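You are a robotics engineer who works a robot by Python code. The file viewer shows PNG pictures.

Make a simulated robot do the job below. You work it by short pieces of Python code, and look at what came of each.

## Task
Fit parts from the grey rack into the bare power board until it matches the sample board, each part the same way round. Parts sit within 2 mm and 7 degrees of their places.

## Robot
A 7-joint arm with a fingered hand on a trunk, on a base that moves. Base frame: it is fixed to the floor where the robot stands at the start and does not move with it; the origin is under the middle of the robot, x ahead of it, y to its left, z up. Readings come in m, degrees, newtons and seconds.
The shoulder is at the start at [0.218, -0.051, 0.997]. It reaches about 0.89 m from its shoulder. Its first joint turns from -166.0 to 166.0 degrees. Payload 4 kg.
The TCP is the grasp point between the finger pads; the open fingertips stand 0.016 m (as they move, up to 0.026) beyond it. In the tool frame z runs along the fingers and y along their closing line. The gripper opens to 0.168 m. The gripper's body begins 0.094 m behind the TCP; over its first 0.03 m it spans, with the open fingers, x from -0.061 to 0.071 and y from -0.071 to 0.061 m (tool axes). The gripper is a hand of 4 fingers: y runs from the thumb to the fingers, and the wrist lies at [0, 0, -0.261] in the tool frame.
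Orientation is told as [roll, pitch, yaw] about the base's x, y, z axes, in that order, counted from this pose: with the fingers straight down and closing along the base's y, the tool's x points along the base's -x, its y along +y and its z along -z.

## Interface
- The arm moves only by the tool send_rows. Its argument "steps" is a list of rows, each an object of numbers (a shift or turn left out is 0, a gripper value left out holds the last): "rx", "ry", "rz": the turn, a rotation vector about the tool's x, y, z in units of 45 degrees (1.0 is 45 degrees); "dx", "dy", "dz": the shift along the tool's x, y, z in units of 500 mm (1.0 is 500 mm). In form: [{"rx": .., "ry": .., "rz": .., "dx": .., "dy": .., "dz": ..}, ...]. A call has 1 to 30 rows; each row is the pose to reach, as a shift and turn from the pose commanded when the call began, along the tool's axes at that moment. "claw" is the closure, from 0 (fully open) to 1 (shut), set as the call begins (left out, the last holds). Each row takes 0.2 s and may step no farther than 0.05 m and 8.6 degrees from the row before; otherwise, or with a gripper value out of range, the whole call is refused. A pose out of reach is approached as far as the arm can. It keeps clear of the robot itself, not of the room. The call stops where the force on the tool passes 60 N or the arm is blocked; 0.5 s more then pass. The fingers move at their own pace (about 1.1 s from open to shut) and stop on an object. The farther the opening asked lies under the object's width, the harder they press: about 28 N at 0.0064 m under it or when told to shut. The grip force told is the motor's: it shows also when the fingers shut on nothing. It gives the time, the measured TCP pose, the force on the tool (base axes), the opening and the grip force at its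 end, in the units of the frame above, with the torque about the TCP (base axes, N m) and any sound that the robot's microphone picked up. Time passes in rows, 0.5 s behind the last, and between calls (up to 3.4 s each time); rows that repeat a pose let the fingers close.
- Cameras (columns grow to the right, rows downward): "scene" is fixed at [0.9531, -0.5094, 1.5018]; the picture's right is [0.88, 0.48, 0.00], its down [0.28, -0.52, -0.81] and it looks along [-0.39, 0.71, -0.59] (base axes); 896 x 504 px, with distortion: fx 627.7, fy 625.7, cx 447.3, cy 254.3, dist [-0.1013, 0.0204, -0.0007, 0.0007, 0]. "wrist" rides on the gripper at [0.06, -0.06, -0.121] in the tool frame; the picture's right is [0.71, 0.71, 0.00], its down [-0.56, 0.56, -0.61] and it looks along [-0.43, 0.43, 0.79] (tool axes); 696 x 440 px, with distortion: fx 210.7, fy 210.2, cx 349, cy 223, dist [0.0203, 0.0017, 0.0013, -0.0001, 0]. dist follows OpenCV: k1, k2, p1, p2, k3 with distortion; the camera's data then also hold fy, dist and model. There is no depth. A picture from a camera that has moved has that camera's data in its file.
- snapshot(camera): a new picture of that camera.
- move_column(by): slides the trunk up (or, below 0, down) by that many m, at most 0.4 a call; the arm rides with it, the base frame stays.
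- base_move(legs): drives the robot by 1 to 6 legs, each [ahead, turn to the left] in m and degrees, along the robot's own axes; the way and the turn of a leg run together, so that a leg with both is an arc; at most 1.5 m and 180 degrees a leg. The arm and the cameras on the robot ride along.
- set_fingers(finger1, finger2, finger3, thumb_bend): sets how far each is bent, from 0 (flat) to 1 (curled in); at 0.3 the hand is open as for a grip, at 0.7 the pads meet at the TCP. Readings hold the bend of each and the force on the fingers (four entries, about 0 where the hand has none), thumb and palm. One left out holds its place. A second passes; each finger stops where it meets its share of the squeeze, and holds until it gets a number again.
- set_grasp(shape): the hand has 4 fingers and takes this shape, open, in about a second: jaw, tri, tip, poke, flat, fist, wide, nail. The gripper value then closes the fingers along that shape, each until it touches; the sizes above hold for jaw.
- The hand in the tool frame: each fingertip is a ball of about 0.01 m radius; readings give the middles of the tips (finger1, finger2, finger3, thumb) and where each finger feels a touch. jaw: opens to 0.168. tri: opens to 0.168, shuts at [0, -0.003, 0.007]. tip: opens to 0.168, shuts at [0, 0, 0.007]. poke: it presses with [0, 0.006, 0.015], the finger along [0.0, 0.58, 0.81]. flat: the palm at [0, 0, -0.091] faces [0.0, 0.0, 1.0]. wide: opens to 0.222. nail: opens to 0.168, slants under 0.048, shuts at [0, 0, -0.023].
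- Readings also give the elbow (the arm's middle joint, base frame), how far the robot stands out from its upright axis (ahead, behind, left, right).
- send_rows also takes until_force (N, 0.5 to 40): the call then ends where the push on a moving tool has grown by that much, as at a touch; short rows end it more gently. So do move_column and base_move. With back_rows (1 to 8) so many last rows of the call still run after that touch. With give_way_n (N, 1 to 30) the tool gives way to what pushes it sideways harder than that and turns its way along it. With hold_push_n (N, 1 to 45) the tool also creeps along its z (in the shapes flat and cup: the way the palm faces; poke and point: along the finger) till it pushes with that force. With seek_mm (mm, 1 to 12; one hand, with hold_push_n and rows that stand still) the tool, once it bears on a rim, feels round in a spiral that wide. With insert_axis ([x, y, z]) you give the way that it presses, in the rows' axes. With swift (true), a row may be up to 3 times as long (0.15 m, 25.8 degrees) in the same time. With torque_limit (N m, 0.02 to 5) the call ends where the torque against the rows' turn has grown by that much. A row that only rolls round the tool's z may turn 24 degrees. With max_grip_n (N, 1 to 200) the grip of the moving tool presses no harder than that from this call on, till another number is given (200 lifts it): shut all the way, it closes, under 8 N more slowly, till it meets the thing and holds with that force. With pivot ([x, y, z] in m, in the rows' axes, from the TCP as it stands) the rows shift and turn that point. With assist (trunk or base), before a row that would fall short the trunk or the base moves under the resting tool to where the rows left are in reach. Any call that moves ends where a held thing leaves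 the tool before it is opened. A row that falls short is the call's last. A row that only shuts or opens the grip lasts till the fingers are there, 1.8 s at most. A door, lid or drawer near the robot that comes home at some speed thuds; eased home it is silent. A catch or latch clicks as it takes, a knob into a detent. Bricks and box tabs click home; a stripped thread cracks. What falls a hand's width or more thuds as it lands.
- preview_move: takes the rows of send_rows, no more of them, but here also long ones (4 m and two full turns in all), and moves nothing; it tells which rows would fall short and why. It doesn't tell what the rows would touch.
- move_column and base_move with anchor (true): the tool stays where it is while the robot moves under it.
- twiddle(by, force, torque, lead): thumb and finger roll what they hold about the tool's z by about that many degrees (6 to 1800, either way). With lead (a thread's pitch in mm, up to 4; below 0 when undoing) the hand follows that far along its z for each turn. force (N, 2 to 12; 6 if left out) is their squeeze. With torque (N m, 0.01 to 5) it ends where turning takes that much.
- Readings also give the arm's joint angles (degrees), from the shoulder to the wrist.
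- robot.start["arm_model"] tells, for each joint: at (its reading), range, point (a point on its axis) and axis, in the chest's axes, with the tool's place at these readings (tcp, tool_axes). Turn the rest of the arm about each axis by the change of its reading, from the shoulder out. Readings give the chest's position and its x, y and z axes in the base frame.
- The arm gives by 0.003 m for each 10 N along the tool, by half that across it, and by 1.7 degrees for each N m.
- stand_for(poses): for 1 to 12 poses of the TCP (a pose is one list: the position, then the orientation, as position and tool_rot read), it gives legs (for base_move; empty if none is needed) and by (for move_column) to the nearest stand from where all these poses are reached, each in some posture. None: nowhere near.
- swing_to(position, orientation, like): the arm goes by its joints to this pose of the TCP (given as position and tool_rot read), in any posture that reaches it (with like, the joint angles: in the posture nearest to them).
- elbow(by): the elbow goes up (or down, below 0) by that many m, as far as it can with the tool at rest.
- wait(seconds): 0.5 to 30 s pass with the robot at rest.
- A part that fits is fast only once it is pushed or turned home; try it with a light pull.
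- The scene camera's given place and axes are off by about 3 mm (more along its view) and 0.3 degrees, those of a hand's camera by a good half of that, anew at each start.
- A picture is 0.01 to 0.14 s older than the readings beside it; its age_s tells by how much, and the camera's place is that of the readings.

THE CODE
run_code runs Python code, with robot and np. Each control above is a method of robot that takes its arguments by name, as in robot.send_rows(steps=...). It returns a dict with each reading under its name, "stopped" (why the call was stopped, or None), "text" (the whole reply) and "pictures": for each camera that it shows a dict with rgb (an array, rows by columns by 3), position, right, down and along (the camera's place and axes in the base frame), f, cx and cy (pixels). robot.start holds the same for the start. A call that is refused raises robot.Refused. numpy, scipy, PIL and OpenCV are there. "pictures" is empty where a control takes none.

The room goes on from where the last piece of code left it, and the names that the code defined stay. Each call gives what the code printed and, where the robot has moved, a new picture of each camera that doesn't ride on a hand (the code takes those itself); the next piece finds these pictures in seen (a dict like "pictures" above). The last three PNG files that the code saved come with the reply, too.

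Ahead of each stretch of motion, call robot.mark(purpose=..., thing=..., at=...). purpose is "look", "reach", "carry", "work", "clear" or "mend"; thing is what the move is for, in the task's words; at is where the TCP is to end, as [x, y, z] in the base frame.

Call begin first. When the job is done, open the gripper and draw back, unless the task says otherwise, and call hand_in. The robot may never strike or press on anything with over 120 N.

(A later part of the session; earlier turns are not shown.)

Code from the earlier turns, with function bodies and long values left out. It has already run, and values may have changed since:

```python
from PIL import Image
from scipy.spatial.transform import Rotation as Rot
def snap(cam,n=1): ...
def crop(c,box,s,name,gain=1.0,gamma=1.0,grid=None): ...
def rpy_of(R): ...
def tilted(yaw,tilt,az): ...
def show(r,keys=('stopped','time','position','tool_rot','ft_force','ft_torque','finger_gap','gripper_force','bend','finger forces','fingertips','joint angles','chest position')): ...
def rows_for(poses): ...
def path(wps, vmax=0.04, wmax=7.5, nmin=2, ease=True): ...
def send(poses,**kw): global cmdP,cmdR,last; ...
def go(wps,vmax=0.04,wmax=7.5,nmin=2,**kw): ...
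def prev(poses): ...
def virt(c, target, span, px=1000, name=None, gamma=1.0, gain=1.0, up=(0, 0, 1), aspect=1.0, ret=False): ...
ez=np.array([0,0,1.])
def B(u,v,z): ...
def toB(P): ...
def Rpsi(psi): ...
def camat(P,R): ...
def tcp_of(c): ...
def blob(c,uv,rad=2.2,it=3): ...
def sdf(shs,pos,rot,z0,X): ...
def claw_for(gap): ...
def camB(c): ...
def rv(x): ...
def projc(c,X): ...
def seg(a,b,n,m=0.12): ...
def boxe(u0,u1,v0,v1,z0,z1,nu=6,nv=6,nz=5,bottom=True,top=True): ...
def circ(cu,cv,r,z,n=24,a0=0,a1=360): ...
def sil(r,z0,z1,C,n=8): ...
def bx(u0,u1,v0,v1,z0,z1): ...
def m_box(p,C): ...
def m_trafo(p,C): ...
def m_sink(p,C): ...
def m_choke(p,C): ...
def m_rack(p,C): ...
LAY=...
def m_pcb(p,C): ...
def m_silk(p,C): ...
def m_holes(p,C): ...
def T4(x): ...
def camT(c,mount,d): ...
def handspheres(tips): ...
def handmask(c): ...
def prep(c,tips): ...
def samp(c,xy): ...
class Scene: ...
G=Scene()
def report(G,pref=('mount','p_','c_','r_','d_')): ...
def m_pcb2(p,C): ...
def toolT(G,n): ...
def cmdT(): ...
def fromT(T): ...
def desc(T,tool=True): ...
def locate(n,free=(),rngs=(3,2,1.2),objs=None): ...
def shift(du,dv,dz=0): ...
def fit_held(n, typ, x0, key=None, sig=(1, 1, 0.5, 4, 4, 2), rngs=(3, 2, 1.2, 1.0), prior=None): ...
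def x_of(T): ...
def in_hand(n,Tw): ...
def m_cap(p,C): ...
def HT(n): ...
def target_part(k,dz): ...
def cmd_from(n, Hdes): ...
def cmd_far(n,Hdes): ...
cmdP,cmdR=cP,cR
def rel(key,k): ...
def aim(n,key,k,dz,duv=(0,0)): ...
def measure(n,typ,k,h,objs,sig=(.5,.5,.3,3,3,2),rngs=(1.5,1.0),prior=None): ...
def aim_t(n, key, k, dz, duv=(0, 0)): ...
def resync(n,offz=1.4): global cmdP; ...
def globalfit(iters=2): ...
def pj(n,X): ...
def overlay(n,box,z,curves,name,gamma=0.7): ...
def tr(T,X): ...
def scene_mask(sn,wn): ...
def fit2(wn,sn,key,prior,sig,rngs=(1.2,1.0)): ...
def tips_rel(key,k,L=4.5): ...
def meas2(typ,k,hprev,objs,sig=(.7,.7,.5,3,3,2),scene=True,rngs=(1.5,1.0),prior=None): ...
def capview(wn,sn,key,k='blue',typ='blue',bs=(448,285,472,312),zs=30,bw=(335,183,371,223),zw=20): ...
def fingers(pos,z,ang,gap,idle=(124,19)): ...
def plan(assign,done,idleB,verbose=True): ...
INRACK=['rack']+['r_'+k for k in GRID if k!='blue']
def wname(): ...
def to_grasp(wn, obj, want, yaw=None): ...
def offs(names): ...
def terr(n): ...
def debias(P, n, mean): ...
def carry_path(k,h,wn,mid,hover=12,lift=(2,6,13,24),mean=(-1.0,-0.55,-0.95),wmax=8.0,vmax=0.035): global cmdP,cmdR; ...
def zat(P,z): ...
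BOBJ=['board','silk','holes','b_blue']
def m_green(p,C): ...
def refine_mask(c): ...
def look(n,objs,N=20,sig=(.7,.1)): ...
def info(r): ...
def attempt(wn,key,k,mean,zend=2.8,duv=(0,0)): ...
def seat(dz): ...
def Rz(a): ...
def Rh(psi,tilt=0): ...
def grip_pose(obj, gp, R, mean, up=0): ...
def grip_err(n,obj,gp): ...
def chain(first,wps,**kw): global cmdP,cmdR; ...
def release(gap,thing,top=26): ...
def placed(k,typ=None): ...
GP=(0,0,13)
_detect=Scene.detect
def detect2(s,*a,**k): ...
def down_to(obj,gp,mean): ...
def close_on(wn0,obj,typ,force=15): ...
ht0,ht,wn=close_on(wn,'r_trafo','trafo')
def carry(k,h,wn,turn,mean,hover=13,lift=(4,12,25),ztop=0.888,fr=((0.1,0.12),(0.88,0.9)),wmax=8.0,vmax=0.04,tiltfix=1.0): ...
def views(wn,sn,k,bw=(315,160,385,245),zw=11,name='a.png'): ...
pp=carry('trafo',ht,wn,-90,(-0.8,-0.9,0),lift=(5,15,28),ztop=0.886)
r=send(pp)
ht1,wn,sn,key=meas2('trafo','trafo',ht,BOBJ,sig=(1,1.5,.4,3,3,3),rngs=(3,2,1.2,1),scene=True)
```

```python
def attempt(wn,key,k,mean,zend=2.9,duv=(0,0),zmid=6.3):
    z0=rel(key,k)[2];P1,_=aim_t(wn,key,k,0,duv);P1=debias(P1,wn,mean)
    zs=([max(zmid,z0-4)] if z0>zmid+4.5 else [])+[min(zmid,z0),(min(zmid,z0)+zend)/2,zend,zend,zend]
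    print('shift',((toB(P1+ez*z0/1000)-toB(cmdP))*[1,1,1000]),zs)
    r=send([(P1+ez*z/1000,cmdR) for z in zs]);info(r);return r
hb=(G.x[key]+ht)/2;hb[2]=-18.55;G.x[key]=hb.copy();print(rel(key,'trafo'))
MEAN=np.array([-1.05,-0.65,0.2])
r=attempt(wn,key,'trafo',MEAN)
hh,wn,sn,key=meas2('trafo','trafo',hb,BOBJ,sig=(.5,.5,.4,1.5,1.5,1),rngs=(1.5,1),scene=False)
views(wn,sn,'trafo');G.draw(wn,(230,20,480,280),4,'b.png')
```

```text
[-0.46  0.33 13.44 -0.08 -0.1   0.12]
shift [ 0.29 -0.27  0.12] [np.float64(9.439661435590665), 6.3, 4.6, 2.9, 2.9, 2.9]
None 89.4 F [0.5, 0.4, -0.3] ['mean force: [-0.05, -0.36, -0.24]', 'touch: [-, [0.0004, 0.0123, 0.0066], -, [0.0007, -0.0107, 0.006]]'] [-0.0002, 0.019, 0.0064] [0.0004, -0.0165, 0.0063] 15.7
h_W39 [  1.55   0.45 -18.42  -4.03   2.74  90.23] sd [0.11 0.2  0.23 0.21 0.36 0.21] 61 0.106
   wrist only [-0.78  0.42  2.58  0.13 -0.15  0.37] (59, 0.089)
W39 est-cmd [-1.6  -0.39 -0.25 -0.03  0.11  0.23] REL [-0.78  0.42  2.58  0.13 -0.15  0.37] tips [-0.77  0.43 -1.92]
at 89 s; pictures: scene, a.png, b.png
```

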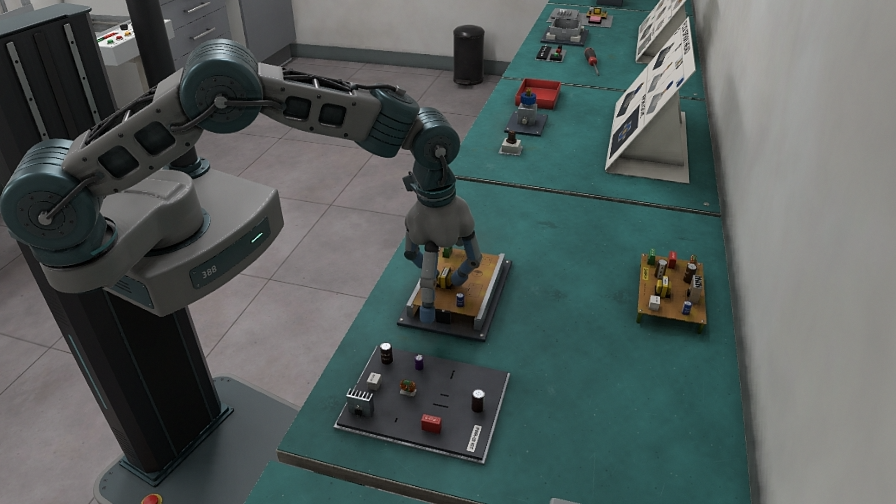

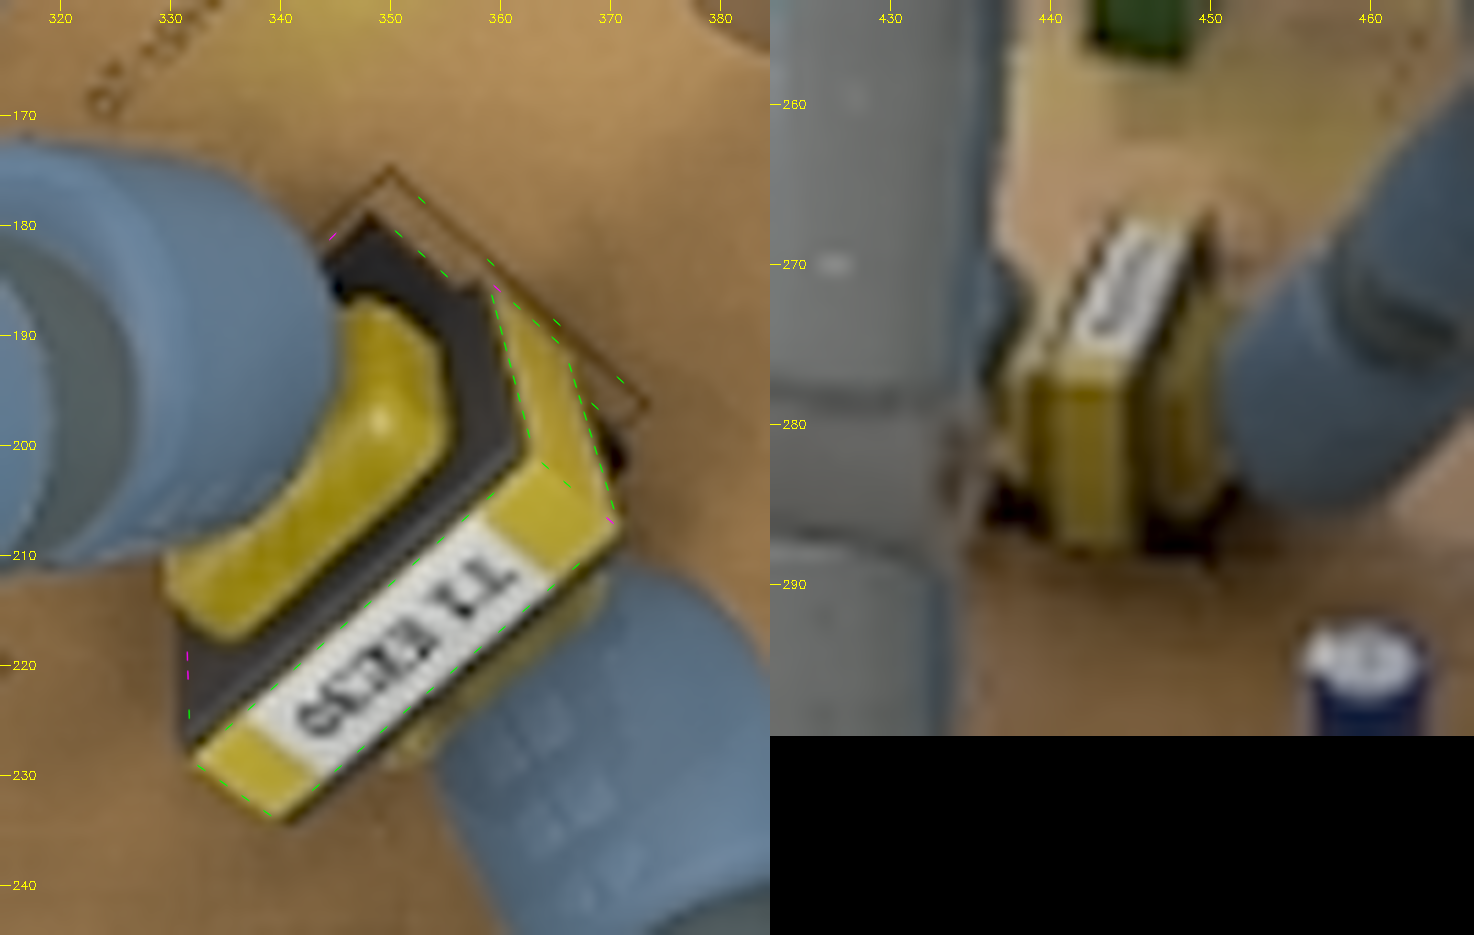

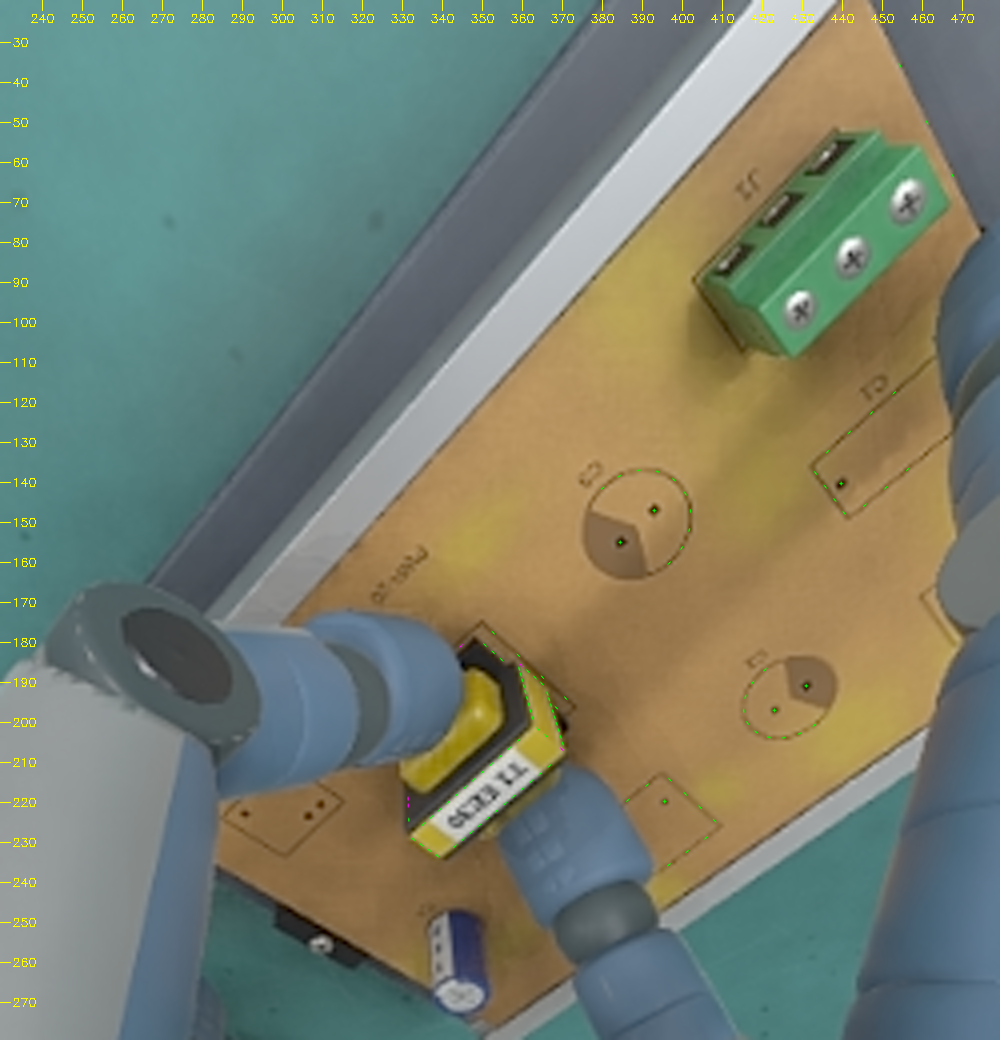

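```python
robot.mark(purpose='work',thing='transformer down onto the board',at=[float(x) for x in shift(0,0,-3)])
def seat(dz,du=0,dv=0):
    P1=shift(du,dv,-dz/2);P2=shift(du,dv,-dz);r=send([(P1,cmdR),(P2,cmdR),(P2,cmdR),(P2,cmdR)]);info(r);return r
r=seat(3.8,0.25,-0.1)
hh,wn,sn,key=meas2('trafo','trafo',hb,BOBJ,sig=(.5,.5,.4,1.5,1.5,1),rngs=(1.2,1),scene=True)
views(wn,sn,'trafo')
```

```text
None 90.3 F [-0.4, 0.4, 2.6] ['mean force: [0.29, 0.25, 3.01]', 'touch: [-, [0.0001, 0.012, 0.0062], -, [0.0003, -0.0115, 0.006]]'] [0.0001, 0.0179, 0.0055] [0.0, -0.0181, 0.0067] 15.4
h_W40 [  1.74   0.68 -18.58  -4.25   1.99  90.35] sd [0.1  0.16 0.21 0.2  0.31 0.2 ] 64 0.133
   wrist only [-0.26  0.3   0.29 -0.01 -1.    0.51] (56, 0.087)
h_W40 [  1.69   0.5  -18.42  -4.28   2.19  90.24] sd [0.07 0.12 0.09 0.19 0.28 0.17] [('W40', 64, 0.21), ('S40', 70, 0.24)]
W40 est-cmd [-1.59 -0.26  1.42  0.06  0.2   0.28] REL [-0.44  0.35  0.44 -0.04 -0.79  0.41] tips [-0.38  0.35 -4.06]
at 90 s; pictures: scene, a.png
```

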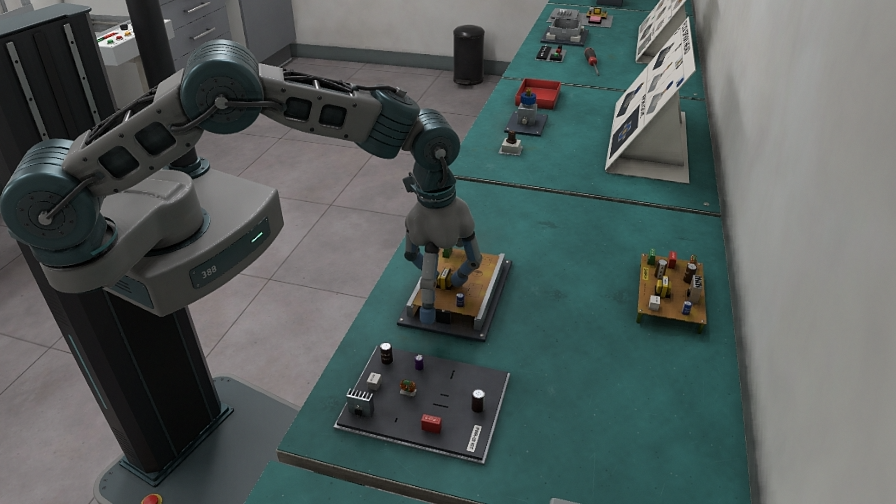

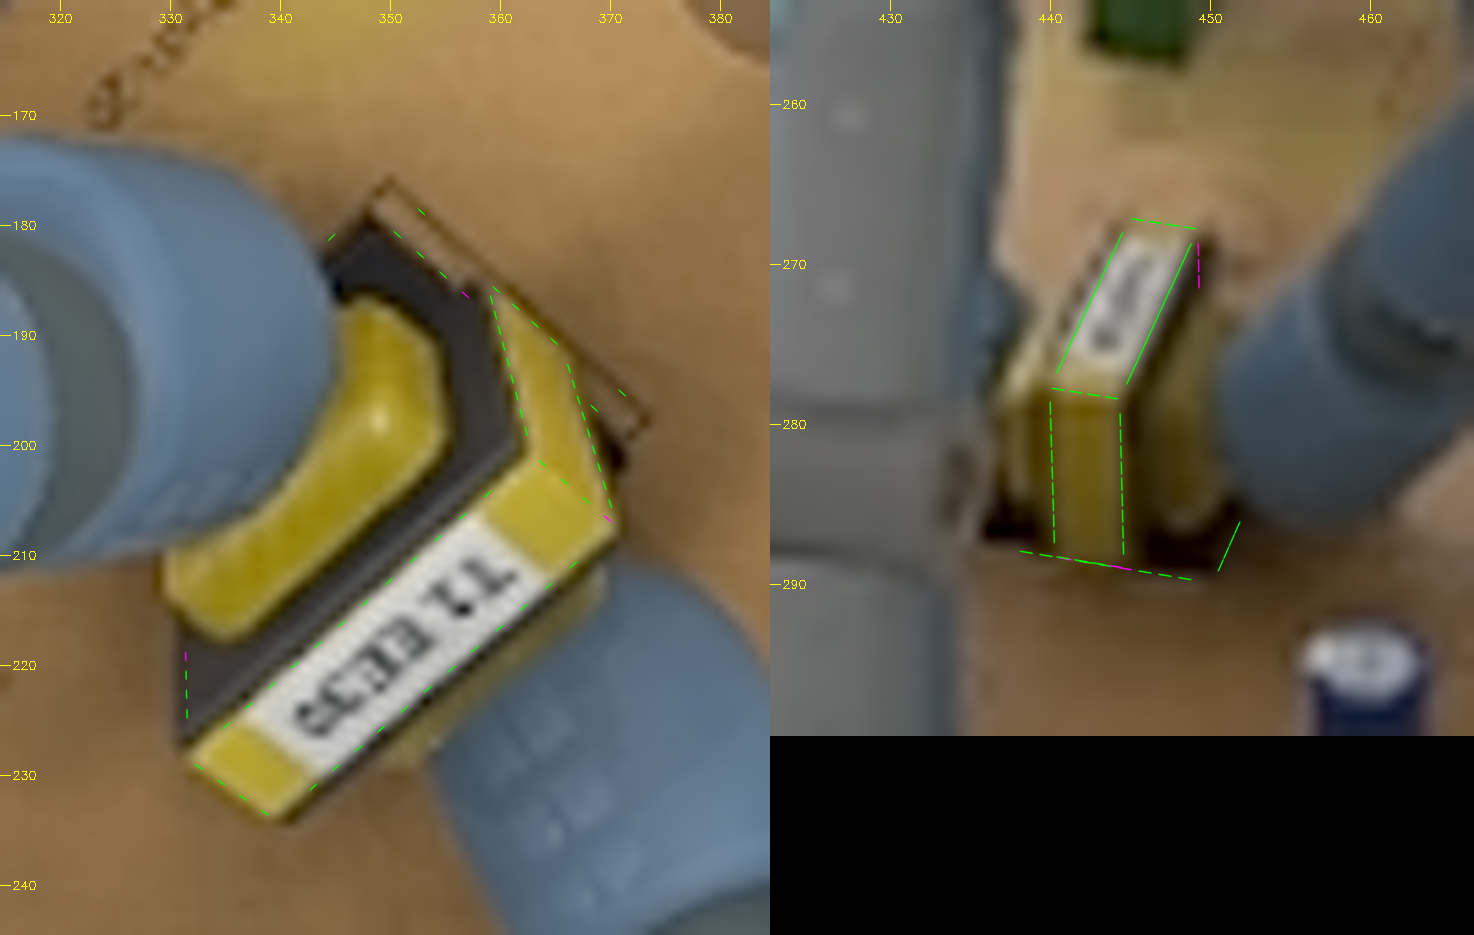

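```python
r=release(0.034,'transformer',top=30);placed('trafo')
GP=(0,0,22);Rg=Rh(-165,0);MEAN_R=np.array([-1.0,-0.8,0]);Ph=grip_pose('r_capB',GP,Rg,MEAN_R,up=22)
robot.mark(purpose='reach',thing='big brown capacitor',at=[float(x) for x in Ph-ez*0.022])
p0=cmdP.copy()
r=go([(zat(p0+(Ph-p0)*0.15,0.89),Rh(-100,3)),(zat(p0+(Ph-p0)*0.88,0.88),Rh(-158,0)),(Ph,Rg)],vmax=0.04);show(r)
def hover_look(obj,gp):
    wn=wname();c=look(wn,INRACK);print(wn,locate(wn),'est-cmd',desc(toolT(G,wn))-desc(cmdT()),grip_err(wn,obj,gp));return wn
wn=hover_look('r_capB',(0,0,44))
G.draw(wn,(240,100,470,300),5,'a.png')
S=snap('scene',8);crop(S,(400,230,520,330),9,'b.png',gamma=0.7)
```

```text
None 92.2 F [0.5, -1.0, 0.3] [] [0.0001, 0.0268, 0.0061] [-0.0004, -0.0255, 0.0056] 0.1
{'stopped': None, 'time': 95.4, 'position': [0.7135, 0.0147, 0.8603], 'tool_rot': [-0.1, -0.2, -152.5], 'ft_force': [0.1, -0.3, 0.1], 'ft_torque': [0.03, 0.03, -0.03], 'finger_gap': 0.0357, 'gripper_force': 0.2, 'bend': [0.05, 0.62, 0.05, 0.61], 'finger forces': [0.1, 0.1, 0.1, 0.1, 0.0, 0.0], 'fingertips': [[0.1238, 0.0004, -0.0127], [0.0001, 0.0268, 0.0061], [-0.1244, -0.0008, -0.0123], [-0.0004, -0.0255, 0.0056]], 'joint angles': [63.6, -81.5, 61.5, 49.9, -0.3, 68.8, 80.9], 'chest position': [0.0807, 0.0001, 1.1009]}
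W41 (210, 0.285) est-cmd [-2.96 -0.76 -0.81 -0.54 -0.06 -0.12] [-1.89  0.6   0.83]
at 95 s; pictures: scene, a.png, b.png
```

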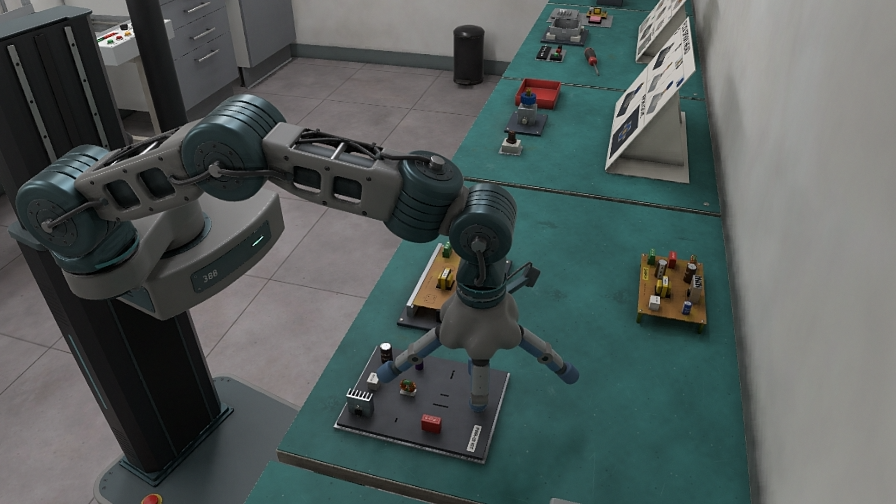

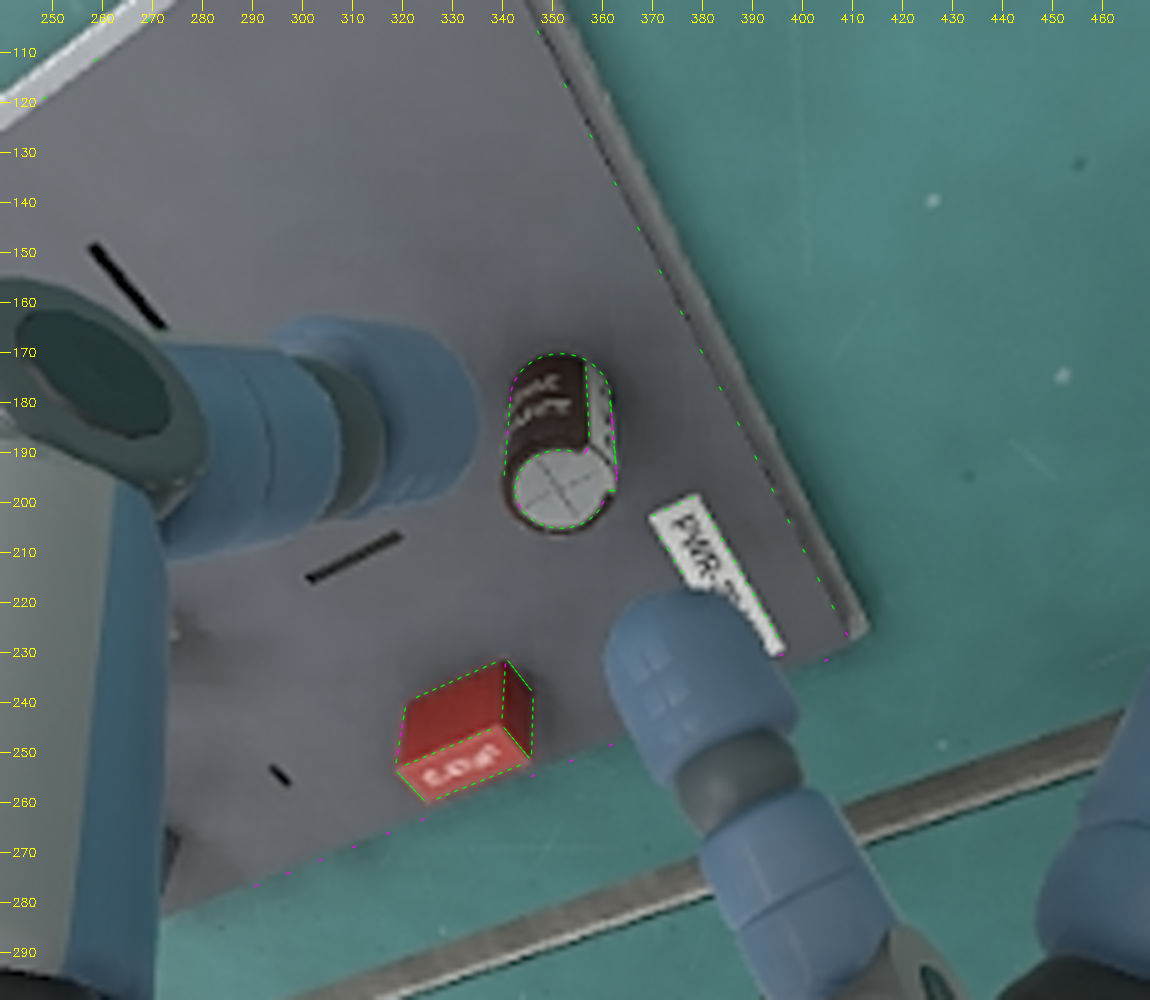

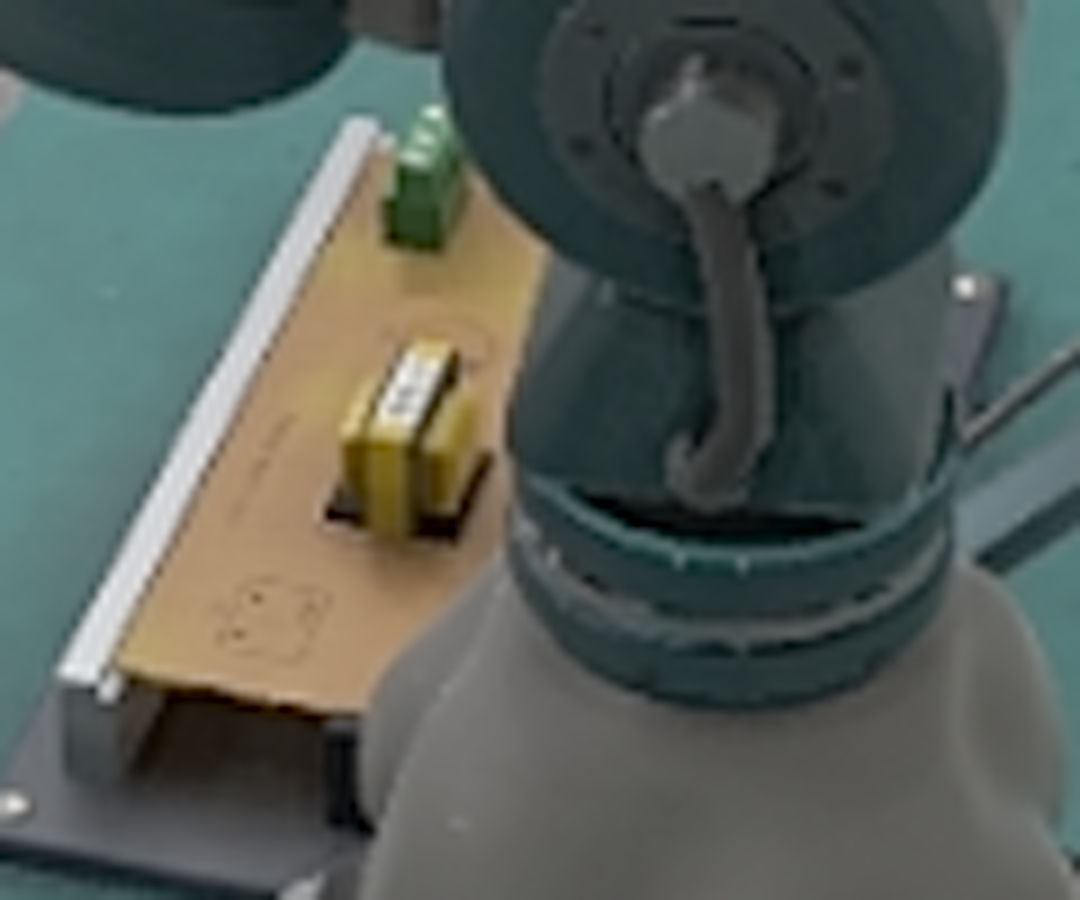

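```python
globalfit(1);print(terr(wn),G.x['r_capB'],G.dims('big'))
wn,e=down_to('r_capB',GP,terr(wn)*0.8+MEAN_R*0.2)
v=virt(G.cams[wn][0],B(*G.pose('r_capB')[:2,3],0.828),0.05,700,'b.png',gamma=0.6)
if abs(e[0])<1.0 and abs(e[1])<1.2:
    hc0,hc,wn=close_on(wn,'r_capB','big')
G.draw(wn,(315,160,385,235),12,'a.png')
```

```text
[-2.84 -0.72 -0.75] [78.03 -0.03  0.    0.    0.    0.31] {'r': np.float64(8.805175476839995), 'r2': np.float64(6.978441604473975), 'h': np.float64(30.48620394696973), 'sa': np.float64(30.665414174098885)}
None 97.2 F [-0.4, 0.2, 0.3] [] [0.0001, 0.0268, 0.0061] [-0.0004, -0.0255, 0.0056] 0.1
W42 (192, 0.296) est-cmd [-1.18 -0.31 -0.26 -0.45 -0.1  -0.18] grip err [ 1.34  0.14 -0.35]
at 97 s; pictures: scene, b.png, a.png
```

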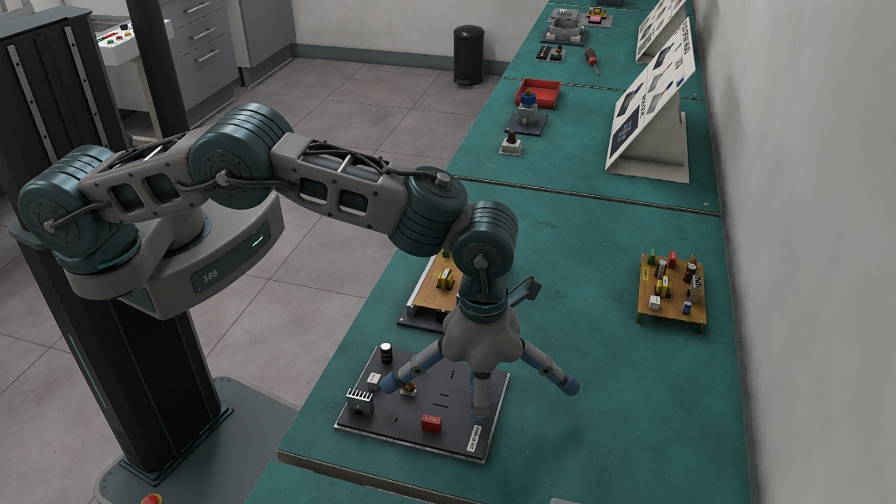

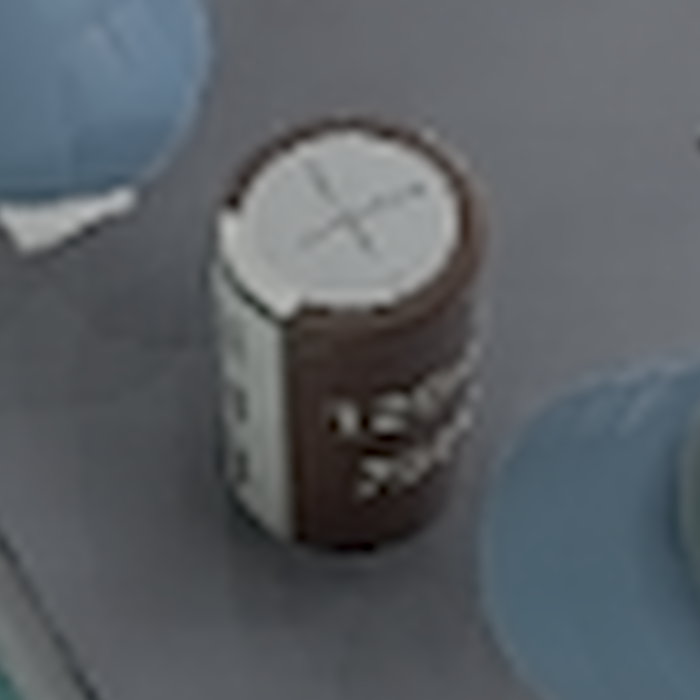

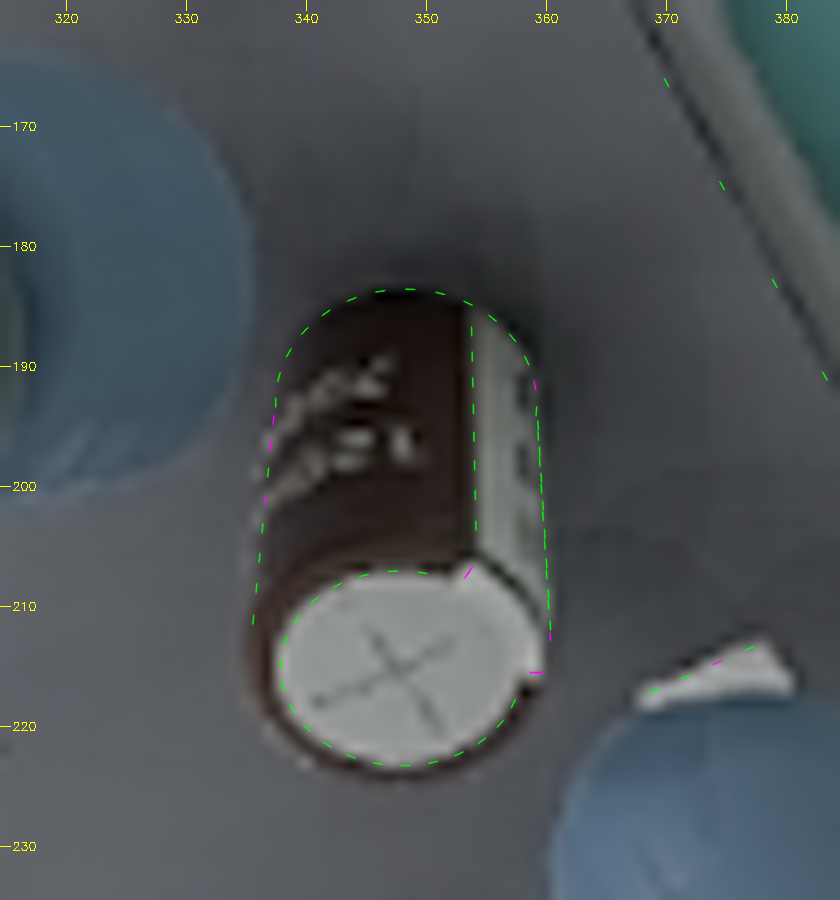

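```python
Pg=grip_pose('r_capB',GP,cmdR,(-1.4,-0.5,-0.3));r=send([(Pg,cmdR)])
wn=hover_look('r_capB',GP);e=grip_err(wn,'r_capB',GP)
if abs(e[0])<1.0 and abs(e[1])<1.3:
    hc0,hc,wn=close_on(wn,'r_capB','big')
G.draw(wn,(315,160,385,235),12,'a.png')
```

```text
W43 (196, 0.278) est-cmd [-1.42 -0.64 -0.12 -0.48 -0.05 -0.19] [-0.07 -0.07 -0.18]
before [ -0.07   0.48 -28.18  -0.3   -0.36 165.22]
None 99.5 F [0.0, -0.4, 0.4] ['mean force: [-0.06, -0.4, 0.18]', 'touch: [-, [0.0002, 0.0086, 0.0057], -, [-0.0002, -0.0086, 0.0049]]'] [0.0002, 0.0161, 0.006] [0.0006, -0.015, 0.0051] 15.5
[0.14, 0.67, 0.14, 0.66] [0.0, 13.4, 0.0, 0.1, 13.3, 0.0]
W44 (149, 0.21)
h_W44 [  0.28   1.62 -27.79   0.57  -1.23 166.18] sd [0.12 0.16 0.25 0.24 0.2  0.43] 51 0.179
in rack [-0.23 -0.93 -0.03  0.72 -0.84  1.02]
at 99 s; pictures: scene, a.png
```

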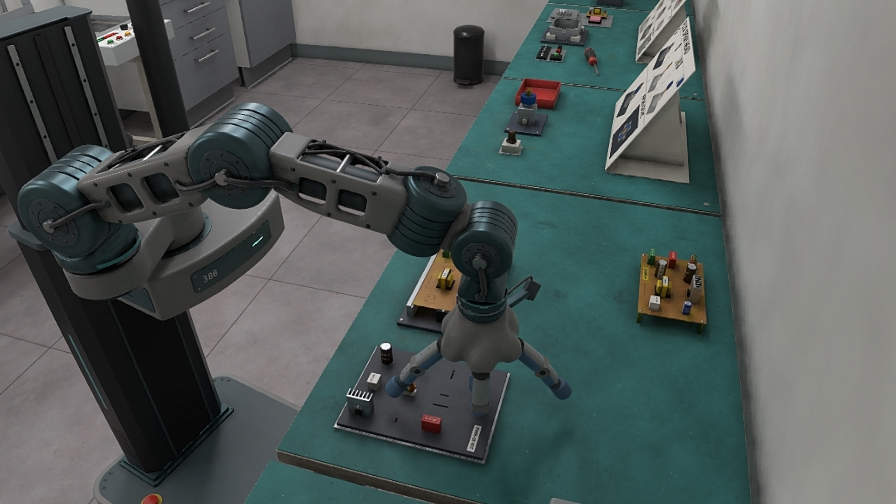

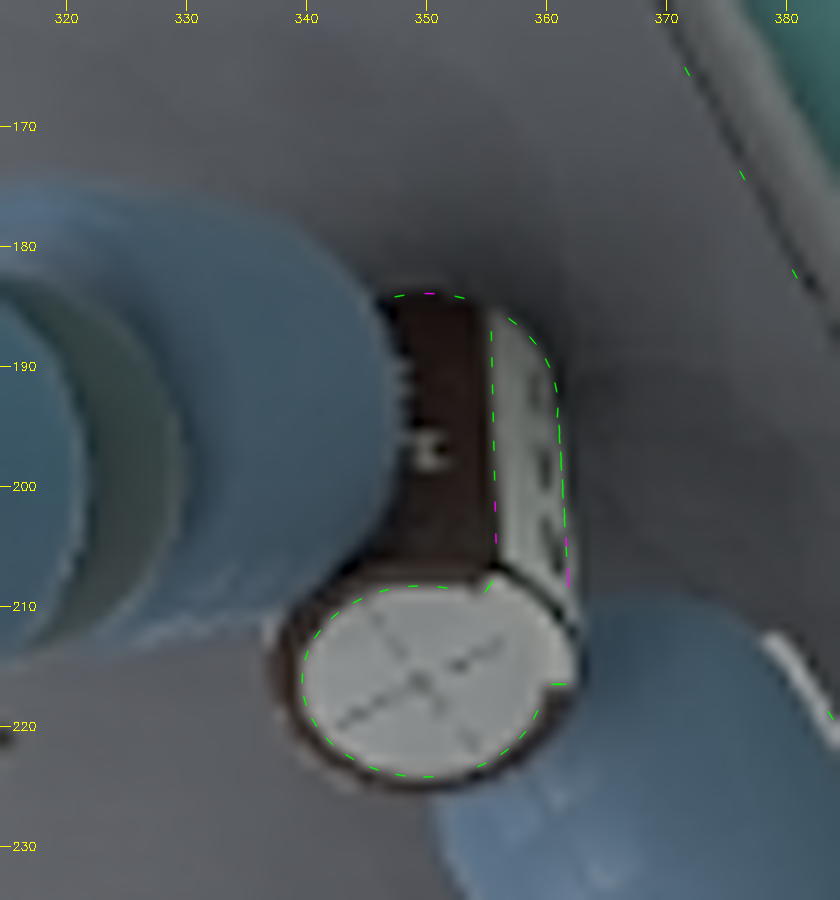

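```python
pp=carry('c2',hc,wn,90,(-1.1,-0.6,0),hover=12,ztop=0.896)
robot.mark(purpose='carry',thing='big brown capacitor to C2 on the power board',at=[float(x) for x in pp[-1][0]-ez*0.012])
r=send(pp);info(r);print(r['bend'],r['joint angles'])
hc1,wn,sn,key=meas2('big','c2',hc,BOBJ,sig=(1,1.5,.4,3,3,3),rngs=(3,2,1.2,1),scene=True)
views(wn,sn,'c2');G.draw(wn,(230,20,480,280),4,'b.png')
```

```text
rest of turn [-0.15 -1.1   1.5 ]
17 [28.96 30.84  0.87] [  0.16  -1.1  -63.9 ]
None 103.4 F [-0.3, -0.7, -0.2] ['touch: [-, [-0.001, 0.0083, 0.0062], -, [0.0, -0.0086, 0.0051]]'] [0.0002, 0.0161, 0.006] [0.0006, -0.015, 0.0051] 15.3
[0.27, 0.67, 0.27, 0.66] [50.3, -100.4, 60.1, 52.0, 3.0, 68.1, 21.2]
h_W45 [  0.04   1.46 -27.45   0.62  -1.32 166.23] sd [0.13 0.17 0.3  0.23 0.2  0.42] 56 0.187
   wrist only [-0.43 -0.01 11.63  0.11 -0.08 90.01] (82, 0.073)
h_W45 [  0.04   1.46 -27.46   0.61  -1.32 166.24] sd [0.13 0.17 0.3  0.23 0.2  0.42] [('W45', 56, 0.27)]
W45 est-cmd [-1.28 -0.8  -0.7  -0.06  0.   -0.03] REL [-0.42 -0.01 11.63  0.11 -0.08 90.02] tips [-0.43 -0.    7.13]
at 103 s; pictures: scene, a.png, b.png
```

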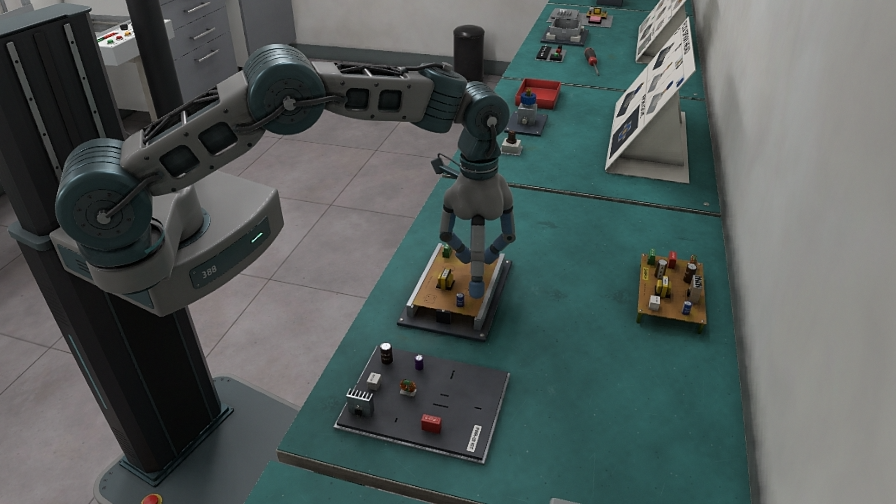

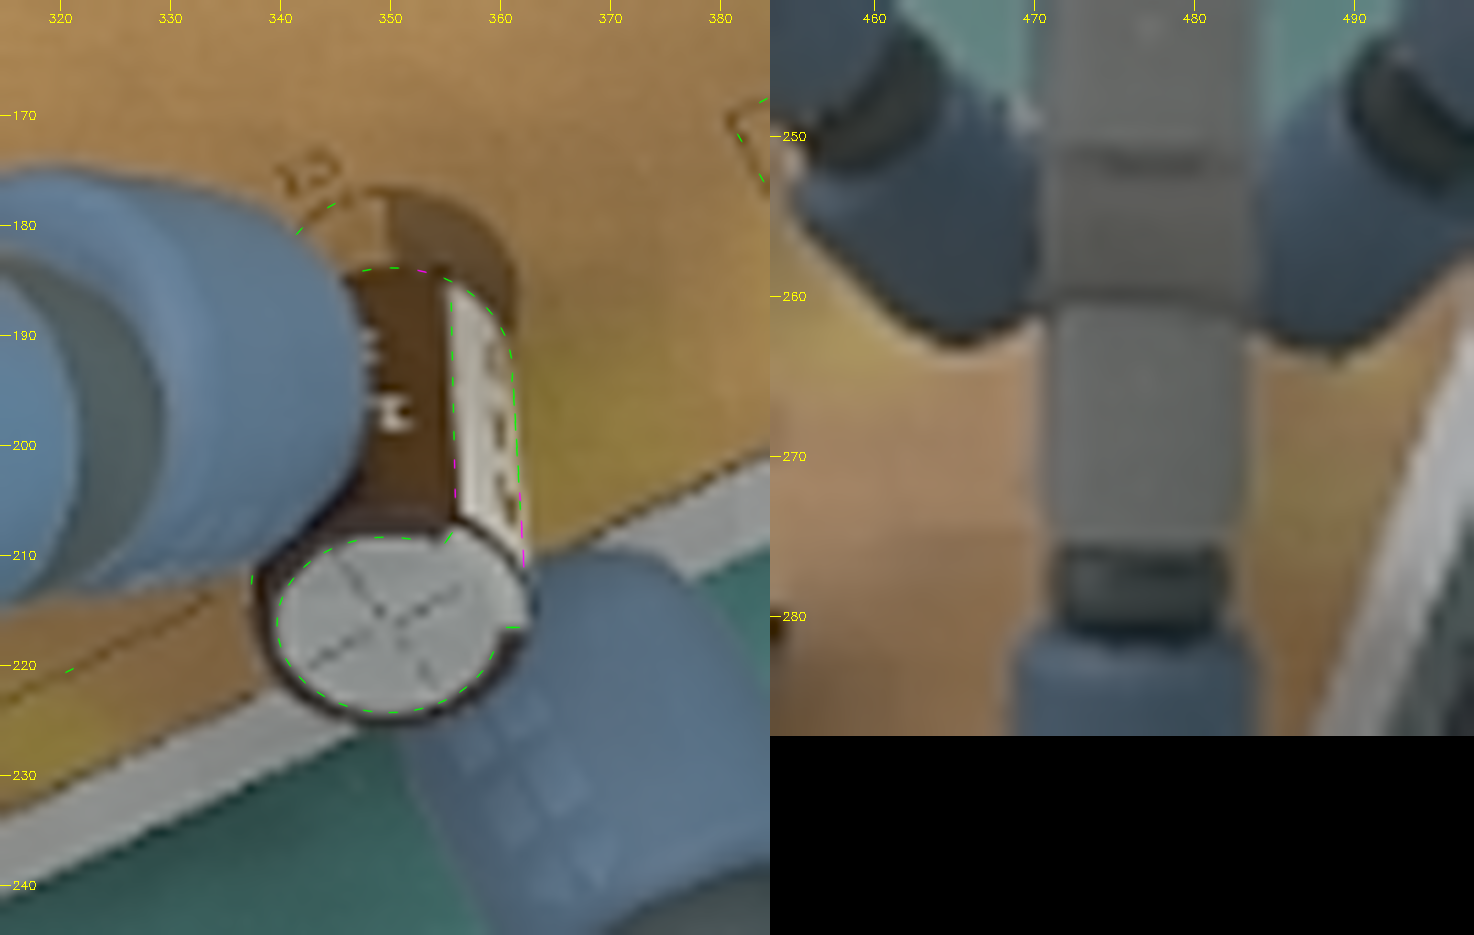

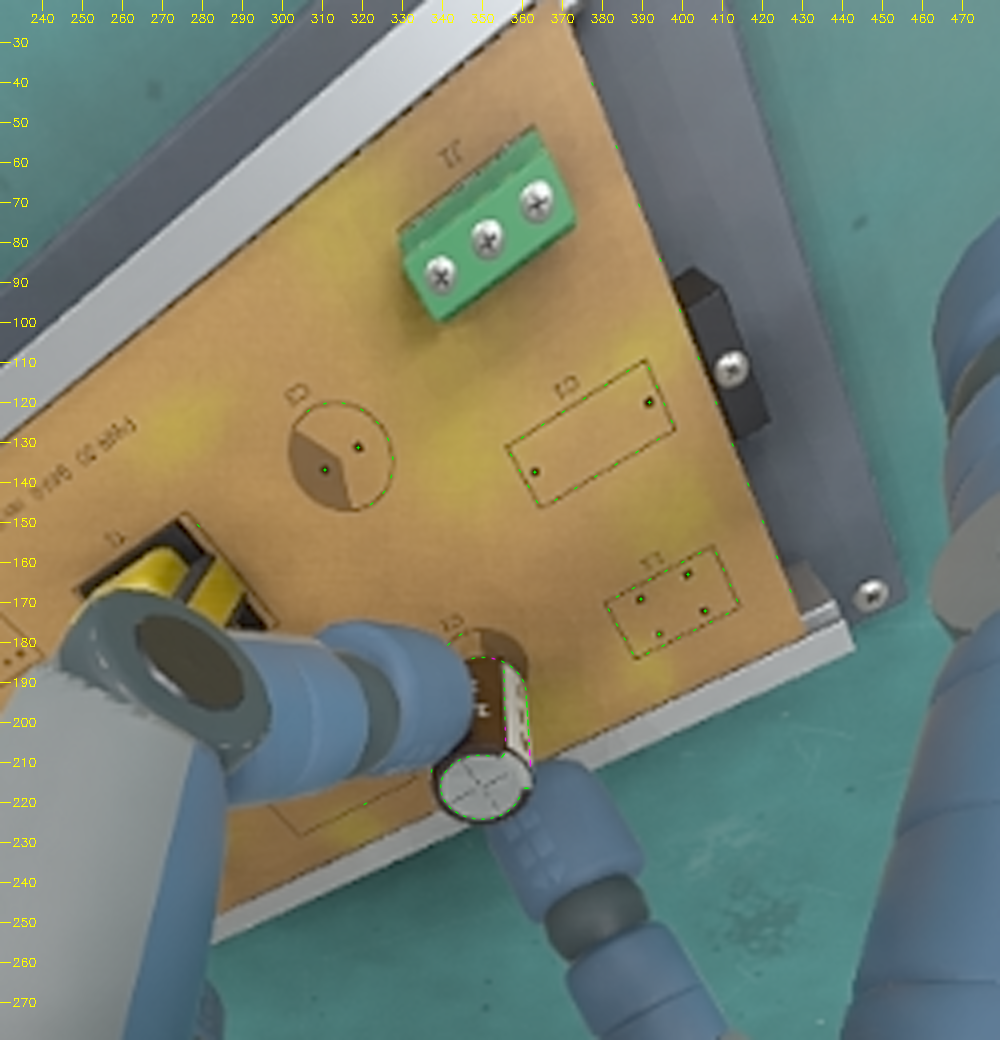

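```python
hb=0.7*hc+0.3*hc1;G.x[key]=hb.copy();print(rel(key,'c2'))
MEAN=np.array([-1.2,-0.65,-0.3])
r=attempt(wn,key,'c2',MEAN)
hh,wn,sn,key=meas2('big','c2',hb,BOBJ,sig=(.4,.4,.3,1,1,1),rngs=(1.2,1),scene=False)
views(wn,sn,'c2')
```

```text
[-0.27 -0.15 11.39  0.08 -0.02 89.98]
shift [ 0.2 -0.  -0.4] [np.float64(7.393054502334394), 6.3, 4.6, 2.9, 2.9, 2.9]
None 105.5 F [0.3, -0.5, 0.5] ['mean force: [-0.08, 0.12, -0.02]', 'touch: [-, [0.0001, 0.009, 0.0054], -, [0.0001, -0.008, 0.0048]]'] [0.0002, 0.0161, 0.006] [0.0006, -0.015, 0.0051] 14.9
h_W46 [  0.15   1.46 -27.56   0.66  -1.21 165.94] sd [0.1  0.14 0.24 0.21 0.19 0.39] 56 0.191
   wrist only [ 0.08 -0.23  3.73  0.22 -0.05 89.66] (85, 0.093)
W46 est-cmd [-0.96 -0.95  0.41 -0.11  0.09 -0.09] REL [ 0.08 -0.23  3.73  0.22 -0.05 89.66] tips [ 0.07 -0.23 -0.77]
at 105 s; pictures: scene, a.png
```

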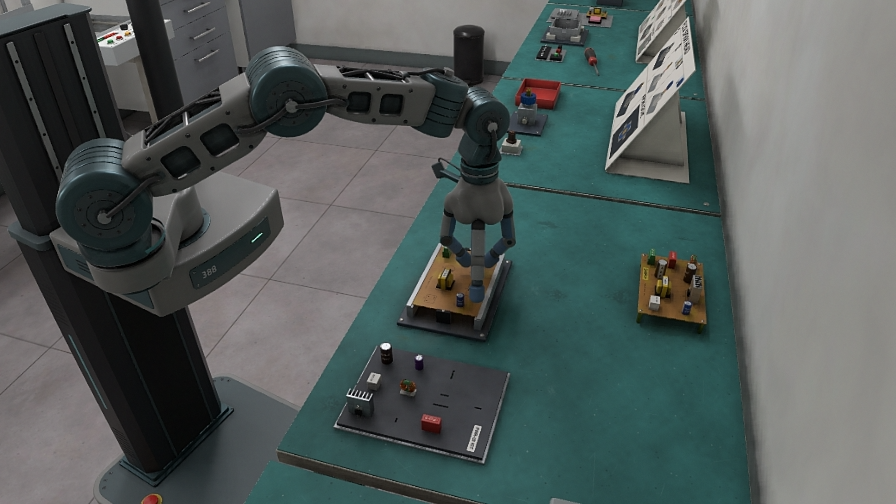

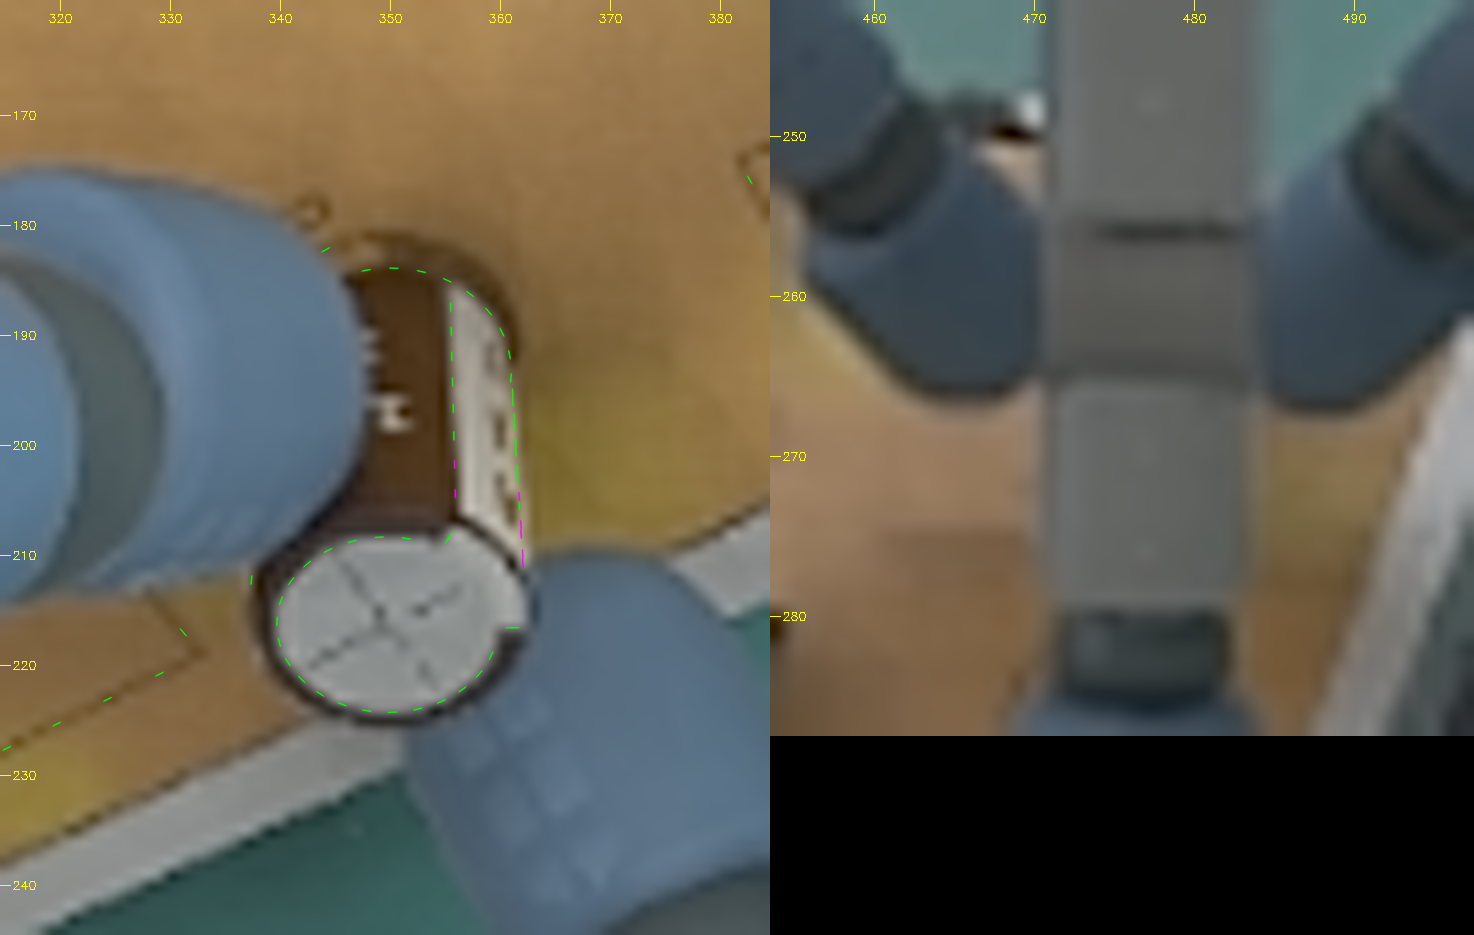

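```python
robot.mark(purpose='work',thing='big brown capacitor down onto the board',at=[float(x) for x in shift(0,0,-3.7)])
r=seat(4.4)
hh,wn,sn,key=meas2('big','c2',hb,BOBJ,sig=(.4,.4,.3,1,1,1),rngs=(0.8,0.7),scene=False)
views(wn,sn,'c2')
```

```text
None 106.4 F [1.1, 0.3, 0.6] ['mean force: [0.11, -0.37, -0.15]', 'touch: [-, [-0.0005, 0.0093, 0.0048], -, [-0.0004, -0.0089, 0.0051]]'] [0.0002, 0.0151, 0.0058] [-0.0006, -0.0153, 0.0062] 15.5
h_W47 [  0.16   1.8  -27.29  -0.93  -1.22 166.47] sd [0.11 0.14 0.24 0.22 0.19 0.39] 54 0.174
   wrist only [ 0.39 -0.19  0.   -1.44 -0.06 90.13] (91, 0.082)
W47 est-cmd [-1.03 -0.99  0.8  -0.04  0.08 -0.18] REL [ 0.39 -0.19  0.   -1.44 -0.06 90.13] tips [ 0.5  -0.19 -4.49]
at 106 s; pictures: scene, a.png
```

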